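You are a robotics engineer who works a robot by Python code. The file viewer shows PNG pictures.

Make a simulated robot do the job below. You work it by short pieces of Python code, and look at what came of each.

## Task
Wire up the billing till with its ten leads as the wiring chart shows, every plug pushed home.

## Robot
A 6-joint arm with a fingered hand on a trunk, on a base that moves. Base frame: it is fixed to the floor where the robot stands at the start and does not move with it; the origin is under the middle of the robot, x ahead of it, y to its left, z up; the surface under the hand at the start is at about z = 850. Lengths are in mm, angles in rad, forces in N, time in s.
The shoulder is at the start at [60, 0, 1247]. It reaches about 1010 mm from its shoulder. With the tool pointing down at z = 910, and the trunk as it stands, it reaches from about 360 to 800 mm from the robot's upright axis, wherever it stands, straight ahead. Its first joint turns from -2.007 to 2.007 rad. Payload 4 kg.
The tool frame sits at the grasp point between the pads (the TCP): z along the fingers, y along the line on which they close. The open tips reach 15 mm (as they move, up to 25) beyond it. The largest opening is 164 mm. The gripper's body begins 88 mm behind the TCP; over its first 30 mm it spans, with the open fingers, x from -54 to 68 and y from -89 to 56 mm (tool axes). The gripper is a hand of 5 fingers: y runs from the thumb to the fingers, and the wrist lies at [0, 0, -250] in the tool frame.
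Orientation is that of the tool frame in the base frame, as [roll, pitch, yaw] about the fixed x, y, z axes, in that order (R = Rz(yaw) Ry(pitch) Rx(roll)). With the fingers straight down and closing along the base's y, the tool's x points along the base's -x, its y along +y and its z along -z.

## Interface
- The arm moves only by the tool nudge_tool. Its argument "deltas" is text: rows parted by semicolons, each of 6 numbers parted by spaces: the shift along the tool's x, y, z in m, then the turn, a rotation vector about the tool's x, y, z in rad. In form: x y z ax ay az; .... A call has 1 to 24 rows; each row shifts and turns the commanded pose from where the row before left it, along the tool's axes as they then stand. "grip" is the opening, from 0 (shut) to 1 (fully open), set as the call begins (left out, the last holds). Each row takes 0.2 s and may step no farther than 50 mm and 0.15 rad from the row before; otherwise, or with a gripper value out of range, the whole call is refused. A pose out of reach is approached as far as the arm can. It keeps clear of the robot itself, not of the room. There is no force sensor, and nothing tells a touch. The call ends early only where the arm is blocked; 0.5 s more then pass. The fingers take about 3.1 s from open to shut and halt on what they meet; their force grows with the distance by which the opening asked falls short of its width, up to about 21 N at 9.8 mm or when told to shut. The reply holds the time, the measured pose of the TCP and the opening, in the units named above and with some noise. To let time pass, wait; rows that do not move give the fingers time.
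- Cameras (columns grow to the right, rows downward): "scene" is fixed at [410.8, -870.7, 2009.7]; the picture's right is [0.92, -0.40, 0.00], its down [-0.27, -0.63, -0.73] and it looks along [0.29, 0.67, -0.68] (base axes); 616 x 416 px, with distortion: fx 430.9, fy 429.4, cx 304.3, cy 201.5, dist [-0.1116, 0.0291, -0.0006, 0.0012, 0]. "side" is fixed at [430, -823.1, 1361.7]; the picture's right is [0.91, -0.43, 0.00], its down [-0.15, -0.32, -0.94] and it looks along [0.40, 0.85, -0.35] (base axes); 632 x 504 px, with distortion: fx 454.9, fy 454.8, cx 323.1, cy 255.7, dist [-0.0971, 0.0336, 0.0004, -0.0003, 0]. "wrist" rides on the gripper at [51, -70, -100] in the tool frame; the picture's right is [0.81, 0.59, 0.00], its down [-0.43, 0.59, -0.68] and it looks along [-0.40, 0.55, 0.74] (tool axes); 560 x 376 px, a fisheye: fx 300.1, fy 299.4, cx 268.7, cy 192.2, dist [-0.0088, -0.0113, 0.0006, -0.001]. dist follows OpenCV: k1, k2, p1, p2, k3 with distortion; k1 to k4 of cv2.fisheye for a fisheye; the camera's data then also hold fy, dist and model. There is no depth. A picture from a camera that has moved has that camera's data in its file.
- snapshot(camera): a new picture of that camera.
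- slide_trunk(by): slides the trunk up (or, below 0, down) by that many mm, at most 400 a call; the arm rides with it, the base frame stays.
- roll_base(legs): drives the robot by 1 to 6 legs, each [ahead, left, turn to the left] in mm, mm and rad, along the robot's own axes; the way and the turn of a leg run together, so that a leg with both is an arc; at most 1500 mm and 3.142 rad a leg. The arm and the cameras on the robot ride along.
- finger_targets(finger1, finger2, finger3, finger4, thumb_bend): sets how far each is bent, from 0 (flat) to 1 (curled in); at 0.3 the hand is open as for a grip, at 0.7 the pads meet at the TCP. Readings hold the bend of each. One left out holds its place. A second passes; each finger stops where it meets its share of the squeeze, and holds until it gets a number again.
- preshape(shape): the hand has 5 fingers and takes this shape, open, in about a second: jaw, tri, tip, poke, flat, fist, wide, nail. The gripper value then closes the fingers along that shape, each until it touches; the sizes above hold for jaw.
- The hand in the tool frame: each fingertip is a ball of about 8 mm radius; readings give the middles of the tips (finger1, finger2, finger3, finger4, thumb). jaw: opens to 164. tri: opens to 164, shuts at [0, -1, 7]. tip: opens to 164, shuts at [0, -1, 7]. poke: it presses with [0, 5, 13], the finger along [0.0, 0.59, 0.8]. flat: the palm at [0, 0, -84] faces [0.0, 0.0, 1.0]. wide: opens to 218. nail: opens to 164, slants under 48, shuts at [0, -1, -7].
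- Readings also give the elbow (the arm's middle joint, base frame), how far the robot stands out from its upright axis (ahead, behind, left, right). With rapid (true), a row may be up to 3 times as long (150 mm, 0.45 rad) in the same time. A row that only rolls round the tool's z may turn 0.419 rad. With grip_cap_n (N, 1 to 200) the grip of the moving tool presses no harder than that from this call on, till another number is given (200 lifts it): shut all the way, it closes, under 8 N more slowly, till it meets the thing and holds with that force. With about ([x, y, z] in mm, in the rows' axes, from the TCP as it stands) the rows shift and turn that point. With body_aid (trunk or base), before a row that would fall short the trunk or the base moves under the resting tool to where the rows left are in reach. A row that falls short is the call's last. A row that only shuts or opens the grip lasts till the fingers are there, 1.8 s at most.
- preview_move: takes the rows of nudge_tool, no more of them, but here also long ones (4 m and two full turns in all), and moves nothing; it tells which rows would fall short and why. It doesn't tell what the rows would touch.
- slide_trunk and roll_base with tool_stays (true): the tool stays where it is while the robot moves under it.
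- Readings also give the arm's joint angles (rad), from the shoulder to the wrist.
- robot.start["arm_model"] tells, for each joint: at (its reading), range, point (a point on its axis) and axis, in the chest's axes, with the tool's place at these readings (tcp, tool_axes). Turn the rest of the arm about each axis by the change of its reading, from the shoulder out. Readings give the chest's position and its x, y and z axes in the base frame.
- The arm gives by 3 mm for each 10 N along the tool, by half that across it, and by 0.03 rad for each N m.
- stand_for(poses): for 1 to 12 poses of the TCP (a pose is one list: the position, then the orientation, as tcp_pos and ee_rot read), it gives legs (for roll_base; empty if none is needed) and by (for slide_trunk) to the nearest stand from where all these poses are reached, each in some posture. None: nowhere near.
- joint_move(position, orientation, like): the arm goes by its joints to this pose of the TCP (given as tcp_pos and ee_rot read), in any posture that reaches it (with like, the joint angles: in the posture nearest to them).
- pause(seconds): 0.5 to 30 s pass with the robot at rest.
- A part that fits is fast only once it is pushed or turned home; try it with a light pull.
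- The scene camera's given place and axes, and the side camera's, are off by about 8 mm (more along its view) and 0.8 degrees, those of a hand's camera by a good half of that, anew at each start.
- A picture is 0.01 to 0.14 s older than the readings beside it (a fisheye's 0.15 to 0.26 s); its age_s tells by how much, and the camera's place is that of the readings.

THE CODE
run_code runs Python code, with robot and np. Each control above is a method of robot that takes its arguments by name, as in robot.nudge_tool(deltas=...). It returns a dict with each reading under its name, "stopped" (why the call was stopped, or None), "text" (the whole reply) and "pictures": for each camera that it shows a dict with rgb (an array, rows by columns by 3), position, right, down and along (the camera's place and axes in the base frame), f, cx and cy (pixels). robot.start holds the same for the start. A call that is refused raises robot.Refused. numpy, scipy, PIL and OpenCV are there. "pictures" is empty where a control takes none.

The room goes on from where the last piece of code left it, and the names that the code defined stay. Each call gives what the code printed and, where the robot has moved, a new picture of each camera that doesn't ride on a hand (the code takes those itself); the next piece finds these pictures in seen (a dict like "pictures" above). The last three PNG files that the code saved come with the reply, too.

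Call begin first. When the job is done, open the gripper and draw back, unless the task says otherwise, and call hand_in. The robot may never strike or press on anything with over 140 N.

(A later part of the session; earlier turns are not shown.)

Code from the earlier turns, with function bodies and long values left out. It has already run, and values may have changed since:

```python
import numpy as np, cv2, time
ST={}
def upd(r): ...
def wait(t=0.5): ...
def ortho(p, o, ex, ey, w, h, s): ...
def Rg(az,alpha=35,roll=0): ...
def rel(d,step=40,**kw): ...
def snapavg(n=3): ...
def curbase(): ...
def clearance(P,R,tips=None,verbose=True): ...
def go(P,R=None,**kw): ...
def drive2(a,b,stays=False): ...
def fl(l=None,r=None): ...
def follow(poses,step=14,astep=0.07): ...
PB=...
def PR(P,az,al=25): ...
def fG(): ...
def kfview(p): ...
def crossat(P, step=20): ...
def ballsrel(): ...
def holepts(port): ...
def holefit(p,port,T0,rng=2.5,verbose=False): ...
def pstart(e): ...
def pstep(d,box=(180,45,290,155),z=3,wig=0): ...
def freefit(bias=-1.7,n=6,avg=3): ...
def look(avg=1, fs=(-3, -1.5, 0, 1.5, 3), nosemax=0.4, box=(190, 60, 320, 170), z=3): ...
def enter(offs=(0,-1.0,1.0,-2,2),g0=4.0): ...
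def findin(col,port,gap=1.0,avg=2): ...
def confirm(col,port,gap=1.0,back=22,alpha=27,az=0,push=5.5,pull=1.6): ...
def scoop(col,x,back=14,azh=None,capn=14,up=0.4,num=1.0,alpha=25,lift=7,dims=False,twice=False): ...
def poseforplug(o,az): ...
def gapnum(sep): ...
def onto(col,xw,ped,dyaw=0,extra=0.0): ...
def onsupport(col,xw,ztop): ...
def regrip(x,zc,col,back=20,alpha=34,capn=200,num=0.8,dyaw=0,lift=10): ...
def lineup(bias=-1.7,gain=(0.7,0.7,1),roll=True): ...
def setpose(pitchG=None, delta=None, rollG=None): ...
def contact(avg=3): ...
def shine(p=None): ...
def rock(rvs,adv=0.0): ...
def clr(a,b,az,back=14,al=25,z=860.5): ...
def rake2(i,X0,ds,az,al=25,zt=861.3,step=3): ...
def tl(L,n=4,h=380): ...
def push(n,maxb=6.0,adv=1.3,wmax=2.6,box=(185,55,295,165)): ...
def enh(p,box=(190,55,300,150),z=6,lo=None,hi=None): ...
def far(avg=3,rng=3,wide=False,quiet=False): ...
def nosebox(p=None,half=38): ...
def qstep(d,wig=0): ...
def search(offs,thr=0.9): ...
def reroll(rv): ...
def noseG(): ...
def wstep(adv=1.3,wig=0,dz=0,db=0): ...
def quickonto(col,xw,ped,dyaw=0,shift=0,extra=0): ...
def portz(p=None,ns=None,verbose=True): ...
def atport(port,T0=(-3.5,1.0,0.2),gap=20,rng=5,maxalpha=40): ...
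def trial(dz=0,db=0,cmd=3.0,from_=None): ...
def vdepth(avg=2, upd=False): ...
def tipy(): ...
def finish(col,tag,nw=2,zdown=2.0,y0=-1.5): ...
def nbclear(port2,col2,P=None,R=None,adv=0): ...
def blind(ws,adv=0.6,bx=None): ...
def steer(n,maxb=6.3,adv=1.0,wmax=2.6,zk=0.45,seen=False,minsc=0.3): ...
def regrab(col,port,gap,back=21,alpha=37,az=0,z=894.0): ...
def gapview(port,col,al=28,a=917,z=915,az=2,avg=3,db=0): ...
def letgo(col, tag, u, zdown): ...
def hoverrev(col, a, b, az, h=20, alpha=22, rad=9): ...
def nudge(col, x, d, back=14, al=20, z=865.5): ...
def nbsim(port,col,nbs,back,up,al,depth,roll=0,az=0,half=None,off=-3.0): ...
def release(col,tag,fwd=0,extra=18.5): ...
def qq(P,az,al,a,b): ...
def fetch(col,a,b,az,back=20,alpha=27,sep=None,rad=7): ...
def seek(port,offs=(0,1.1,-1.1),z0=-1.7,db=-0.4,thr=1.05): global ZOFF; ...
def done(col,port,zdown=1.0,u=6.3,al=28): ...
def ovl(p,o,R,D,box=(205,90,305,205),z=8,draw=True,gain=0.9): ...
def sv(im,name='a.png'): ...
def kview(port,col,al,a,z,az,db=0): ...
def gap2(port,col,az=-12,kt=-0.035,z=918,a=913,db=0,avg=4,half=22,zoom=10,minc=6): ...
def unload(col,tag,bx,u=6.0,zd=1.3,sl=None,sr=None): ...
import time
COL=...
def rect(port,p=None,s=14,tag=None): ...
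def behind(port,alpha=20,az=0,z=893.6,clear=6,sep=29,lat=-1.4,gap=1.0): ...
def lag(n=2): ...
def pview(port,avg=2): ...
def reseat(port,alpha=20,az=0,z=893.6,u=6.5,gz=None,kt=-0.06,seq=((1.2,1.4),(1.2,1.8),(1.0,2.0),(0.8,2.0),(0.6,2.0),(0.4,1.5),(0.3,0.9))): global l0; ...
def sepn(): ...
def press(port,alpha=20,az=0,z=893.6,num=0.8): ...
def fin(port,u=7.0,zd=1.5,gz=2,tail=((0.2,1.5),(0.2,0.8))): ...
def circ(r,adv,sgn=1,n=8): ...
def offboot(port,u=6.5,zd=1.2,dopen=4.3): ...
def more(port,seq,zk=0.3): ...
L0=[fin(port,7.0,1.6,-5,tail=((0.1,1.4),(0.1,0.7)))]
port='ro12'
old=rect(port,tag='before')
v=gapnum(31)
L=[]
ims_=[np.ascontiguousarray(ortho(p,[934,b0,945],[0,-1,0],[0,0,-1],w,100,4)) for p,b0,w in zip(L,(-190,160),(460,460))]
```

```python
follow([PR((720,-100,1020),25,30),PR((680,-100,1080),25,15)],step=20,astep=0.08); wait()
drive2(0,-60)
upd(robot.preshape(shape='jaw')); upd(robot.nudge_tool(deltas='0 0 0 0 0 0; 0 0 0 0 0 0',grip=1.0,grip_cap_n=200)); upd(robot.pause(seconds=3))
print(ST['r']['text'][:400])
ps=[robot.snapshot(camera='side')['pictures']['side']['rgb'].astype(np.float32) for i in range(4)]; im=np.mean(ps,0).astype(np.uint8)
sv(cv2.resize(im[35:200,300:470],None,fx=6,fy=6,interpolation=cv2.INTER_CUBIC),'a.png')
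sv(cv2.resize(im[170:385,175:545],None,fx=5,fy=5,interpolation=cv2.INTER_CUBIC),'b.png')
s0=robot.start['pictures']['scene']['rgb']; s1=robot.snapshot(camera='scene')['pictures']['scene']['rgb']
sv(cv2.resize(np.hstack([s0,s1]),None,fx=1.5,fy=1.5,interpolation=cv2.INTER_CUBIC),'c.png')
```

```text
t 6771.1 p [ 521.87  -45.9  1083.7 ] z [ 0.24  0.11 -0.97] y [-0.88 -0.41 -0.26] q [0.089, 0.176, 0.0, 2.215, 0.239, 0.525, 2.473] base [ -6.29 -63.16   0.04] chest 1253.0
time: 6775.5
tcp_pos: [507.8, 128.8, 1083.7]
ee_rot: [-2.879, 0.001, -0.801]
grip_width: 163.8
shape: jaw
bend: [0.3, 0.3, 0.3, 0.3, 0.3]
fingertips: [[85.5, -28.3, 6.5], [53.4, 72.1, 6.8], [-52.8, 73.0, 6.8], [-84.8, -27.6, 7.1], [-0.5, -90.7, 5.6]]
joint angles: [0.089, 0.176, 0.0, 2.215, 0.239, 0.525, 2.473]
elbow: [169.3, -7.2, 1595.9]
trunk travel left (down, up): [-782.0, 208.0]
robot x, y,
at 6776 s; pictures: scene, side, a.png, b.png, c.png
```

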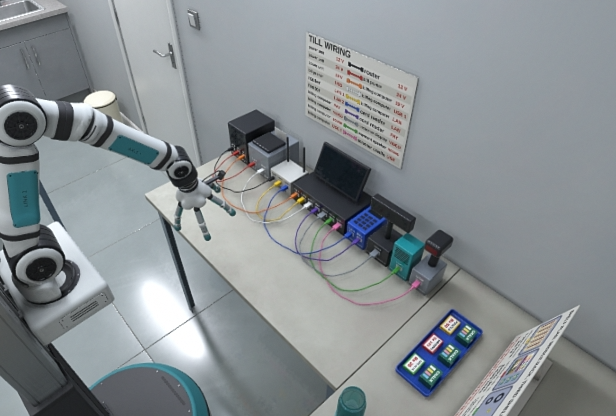

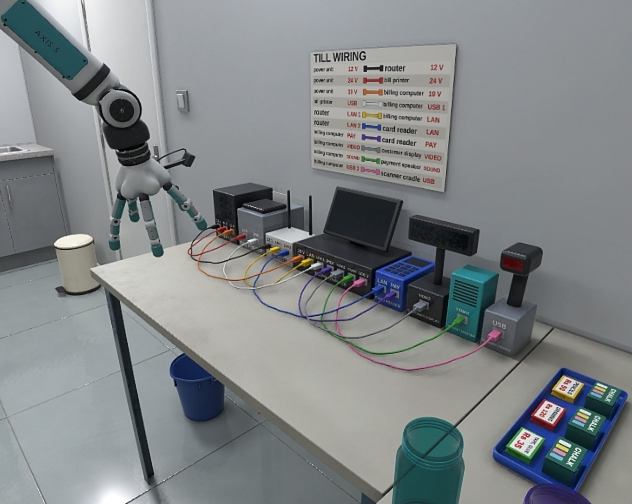

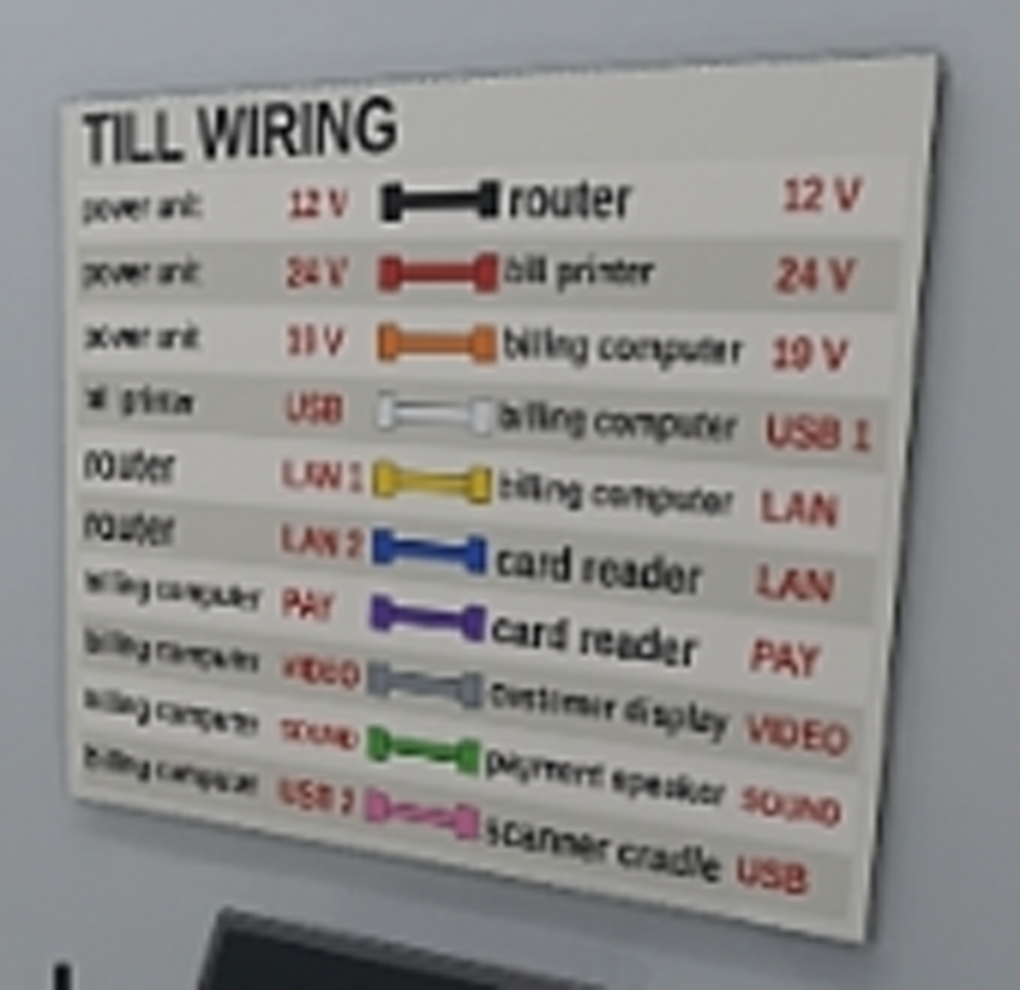

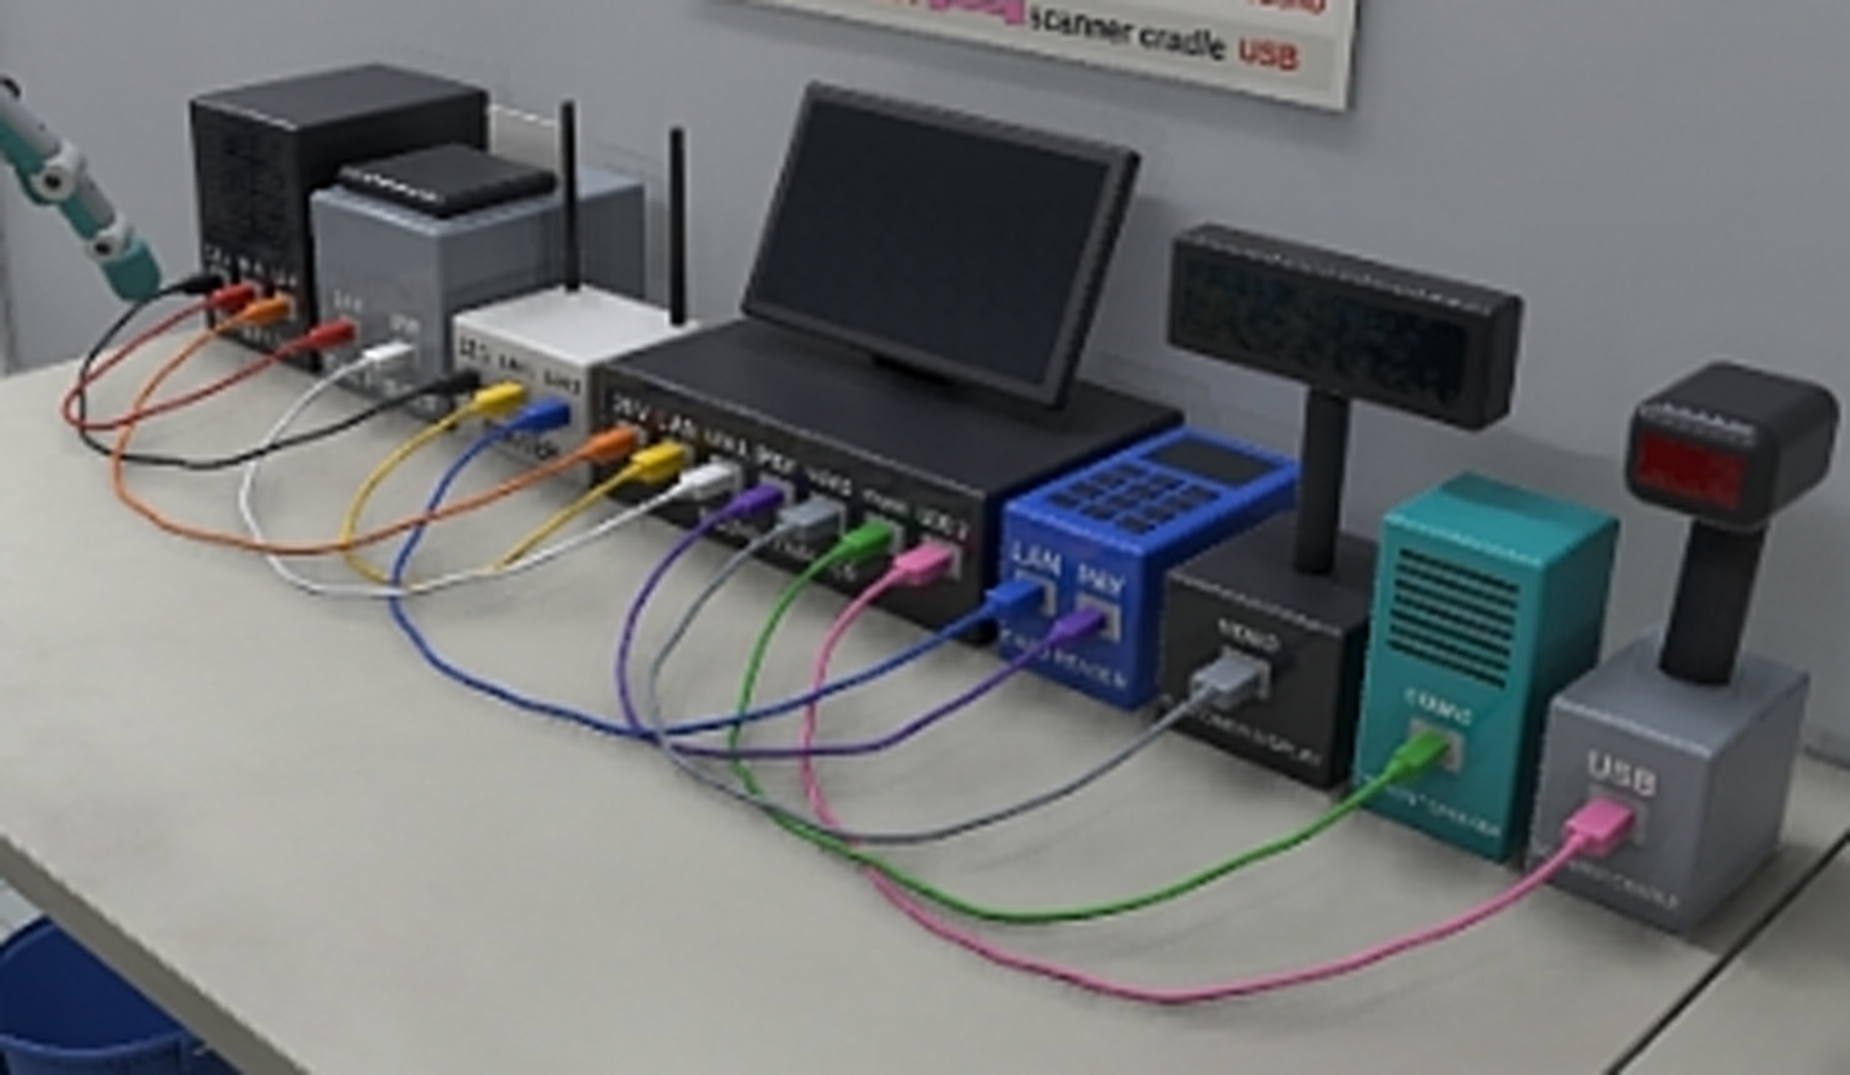

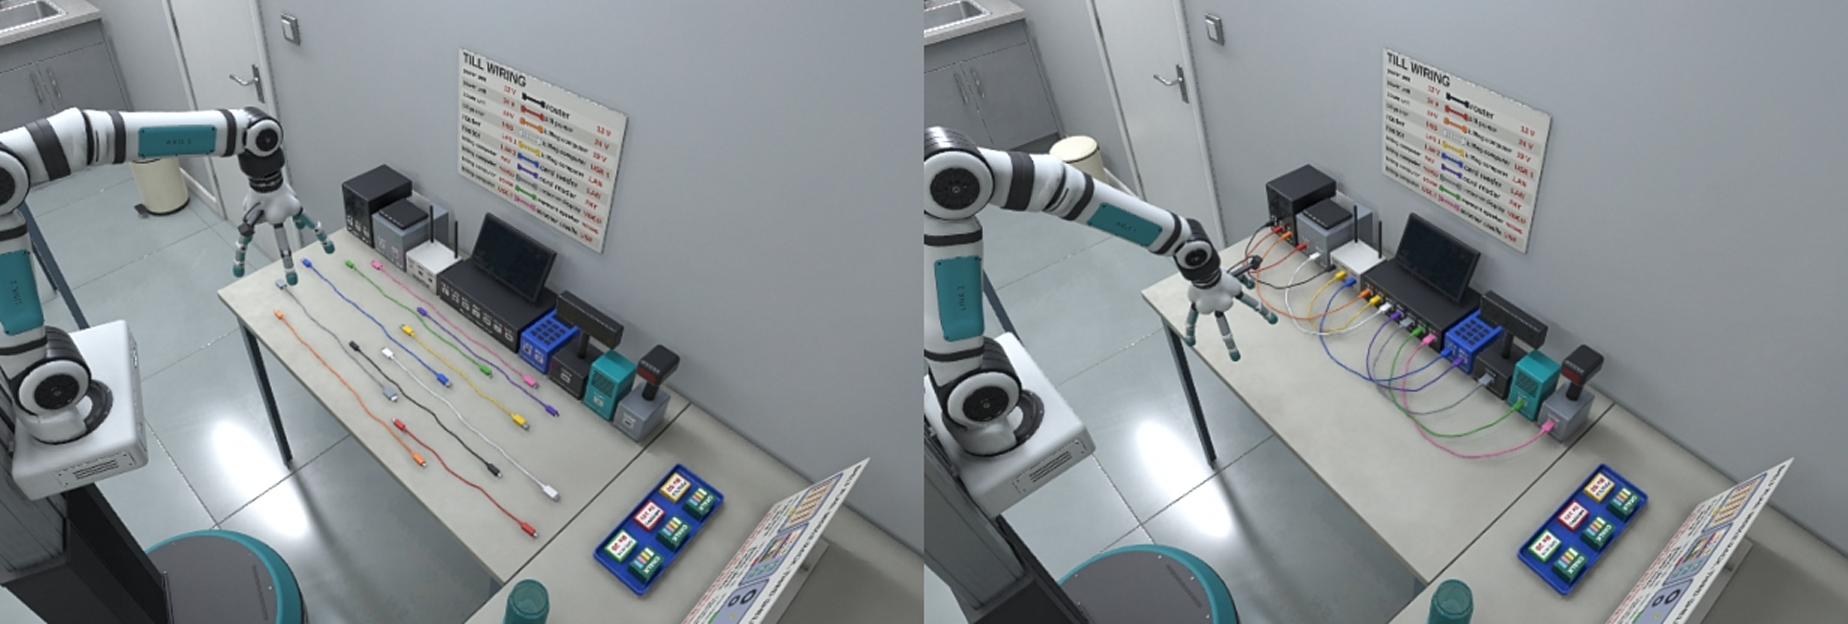

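```python
from PIL import Image
for cam in ["scene","side","wrist"]:
    r = robot.snapshot(camera=cam)
    p = r["pictures"][cam]
    im = Image.fromarray(np.asarray(p["rgb"]).astype(np.uint8))
    im = im.resize((im.width*2, im.height*2), Image.LANCZOS)
    im.save(f"final_{cam}.png")
print(r["text"][:900])
```

```text
taken
at 6776 s; pictures: final_scene.png, final_side.png, final_wrist.png
```

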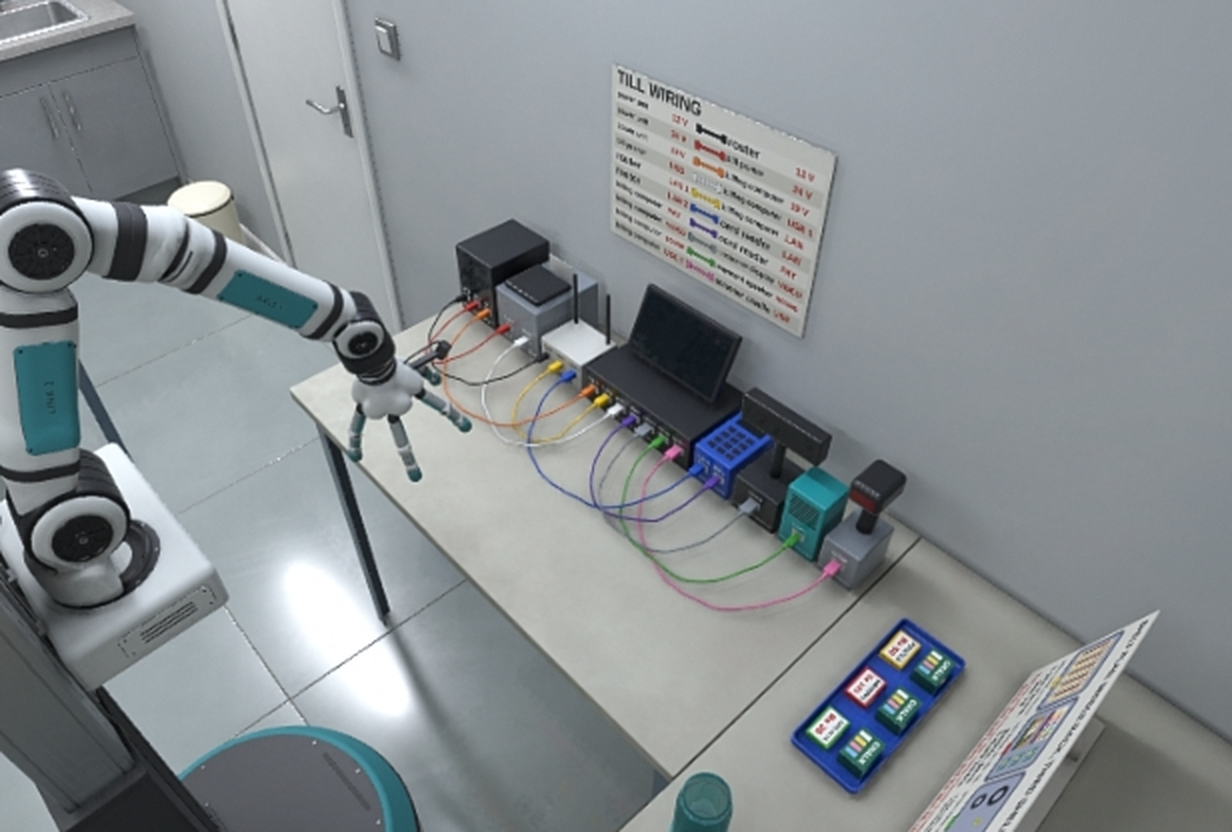

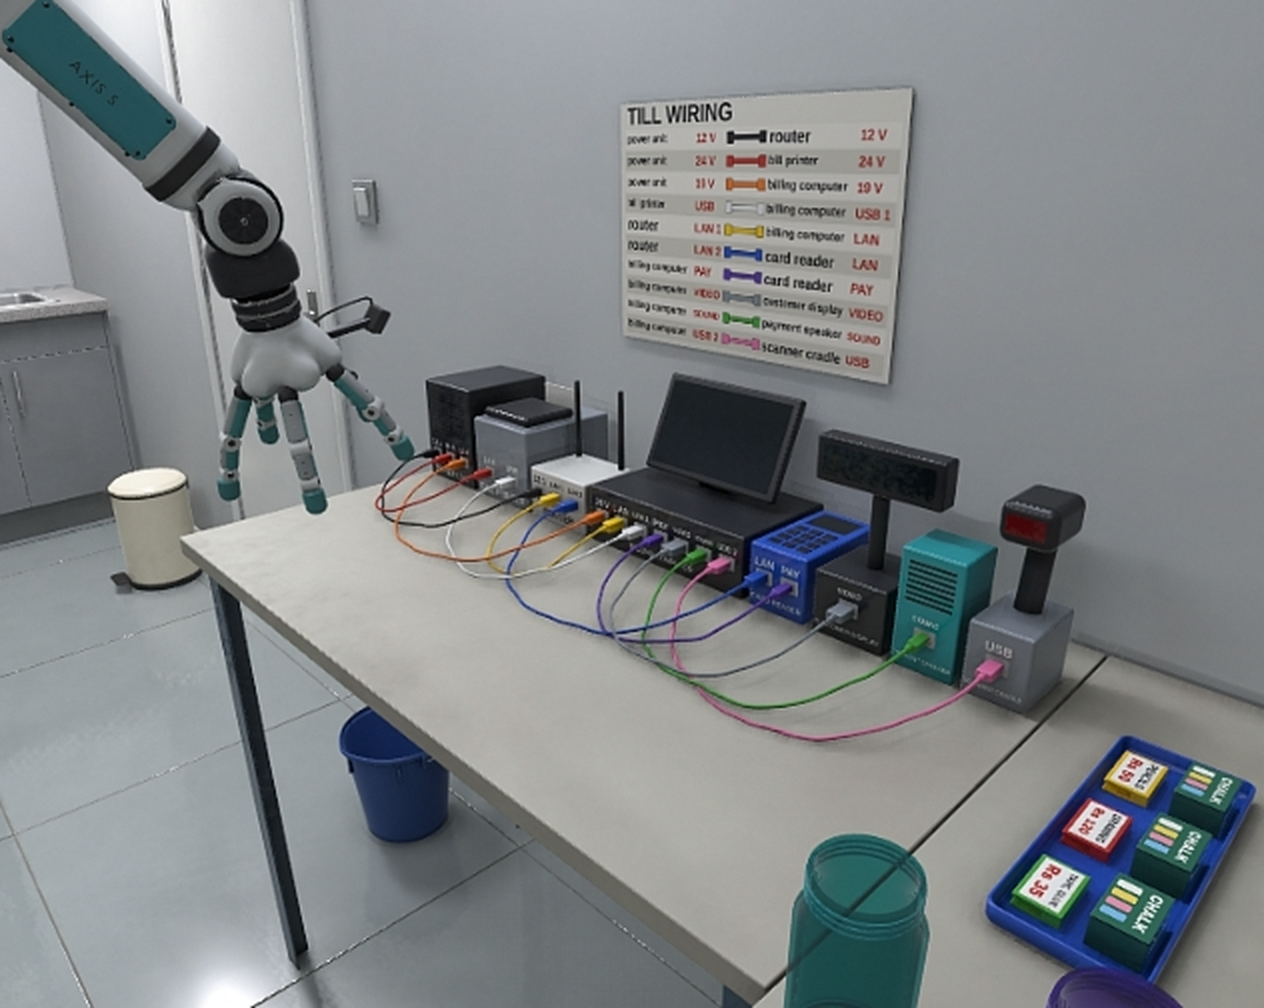

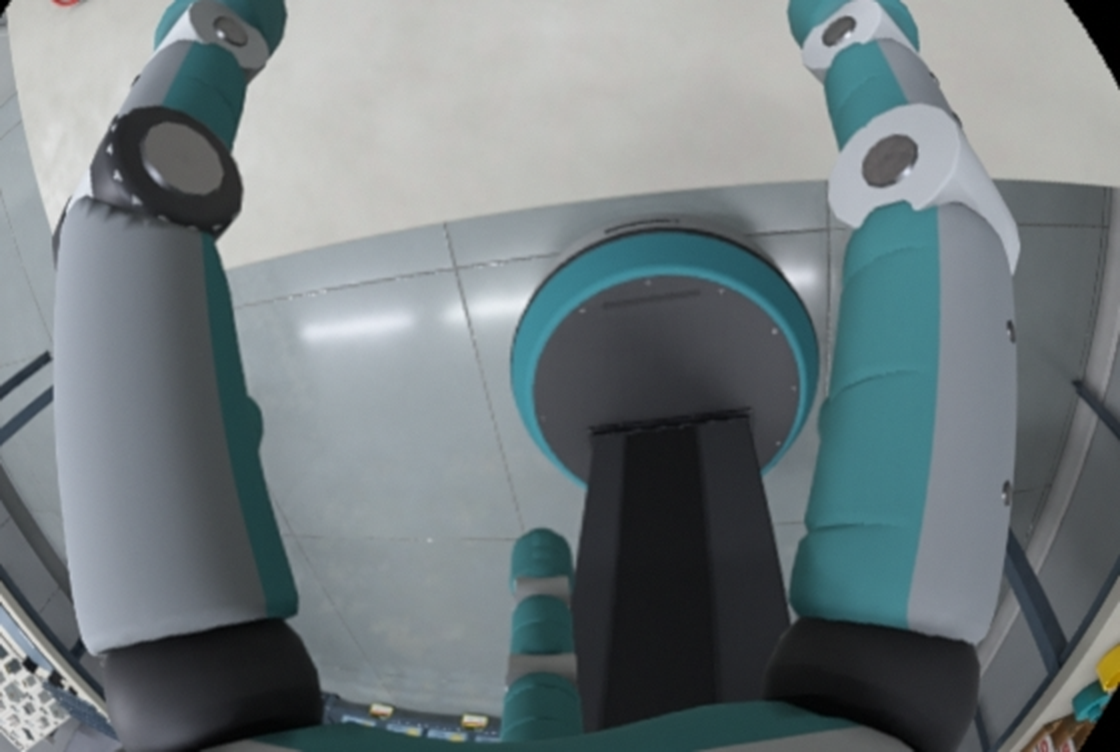

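Request:
hand_in()

```text
Handed in.
```

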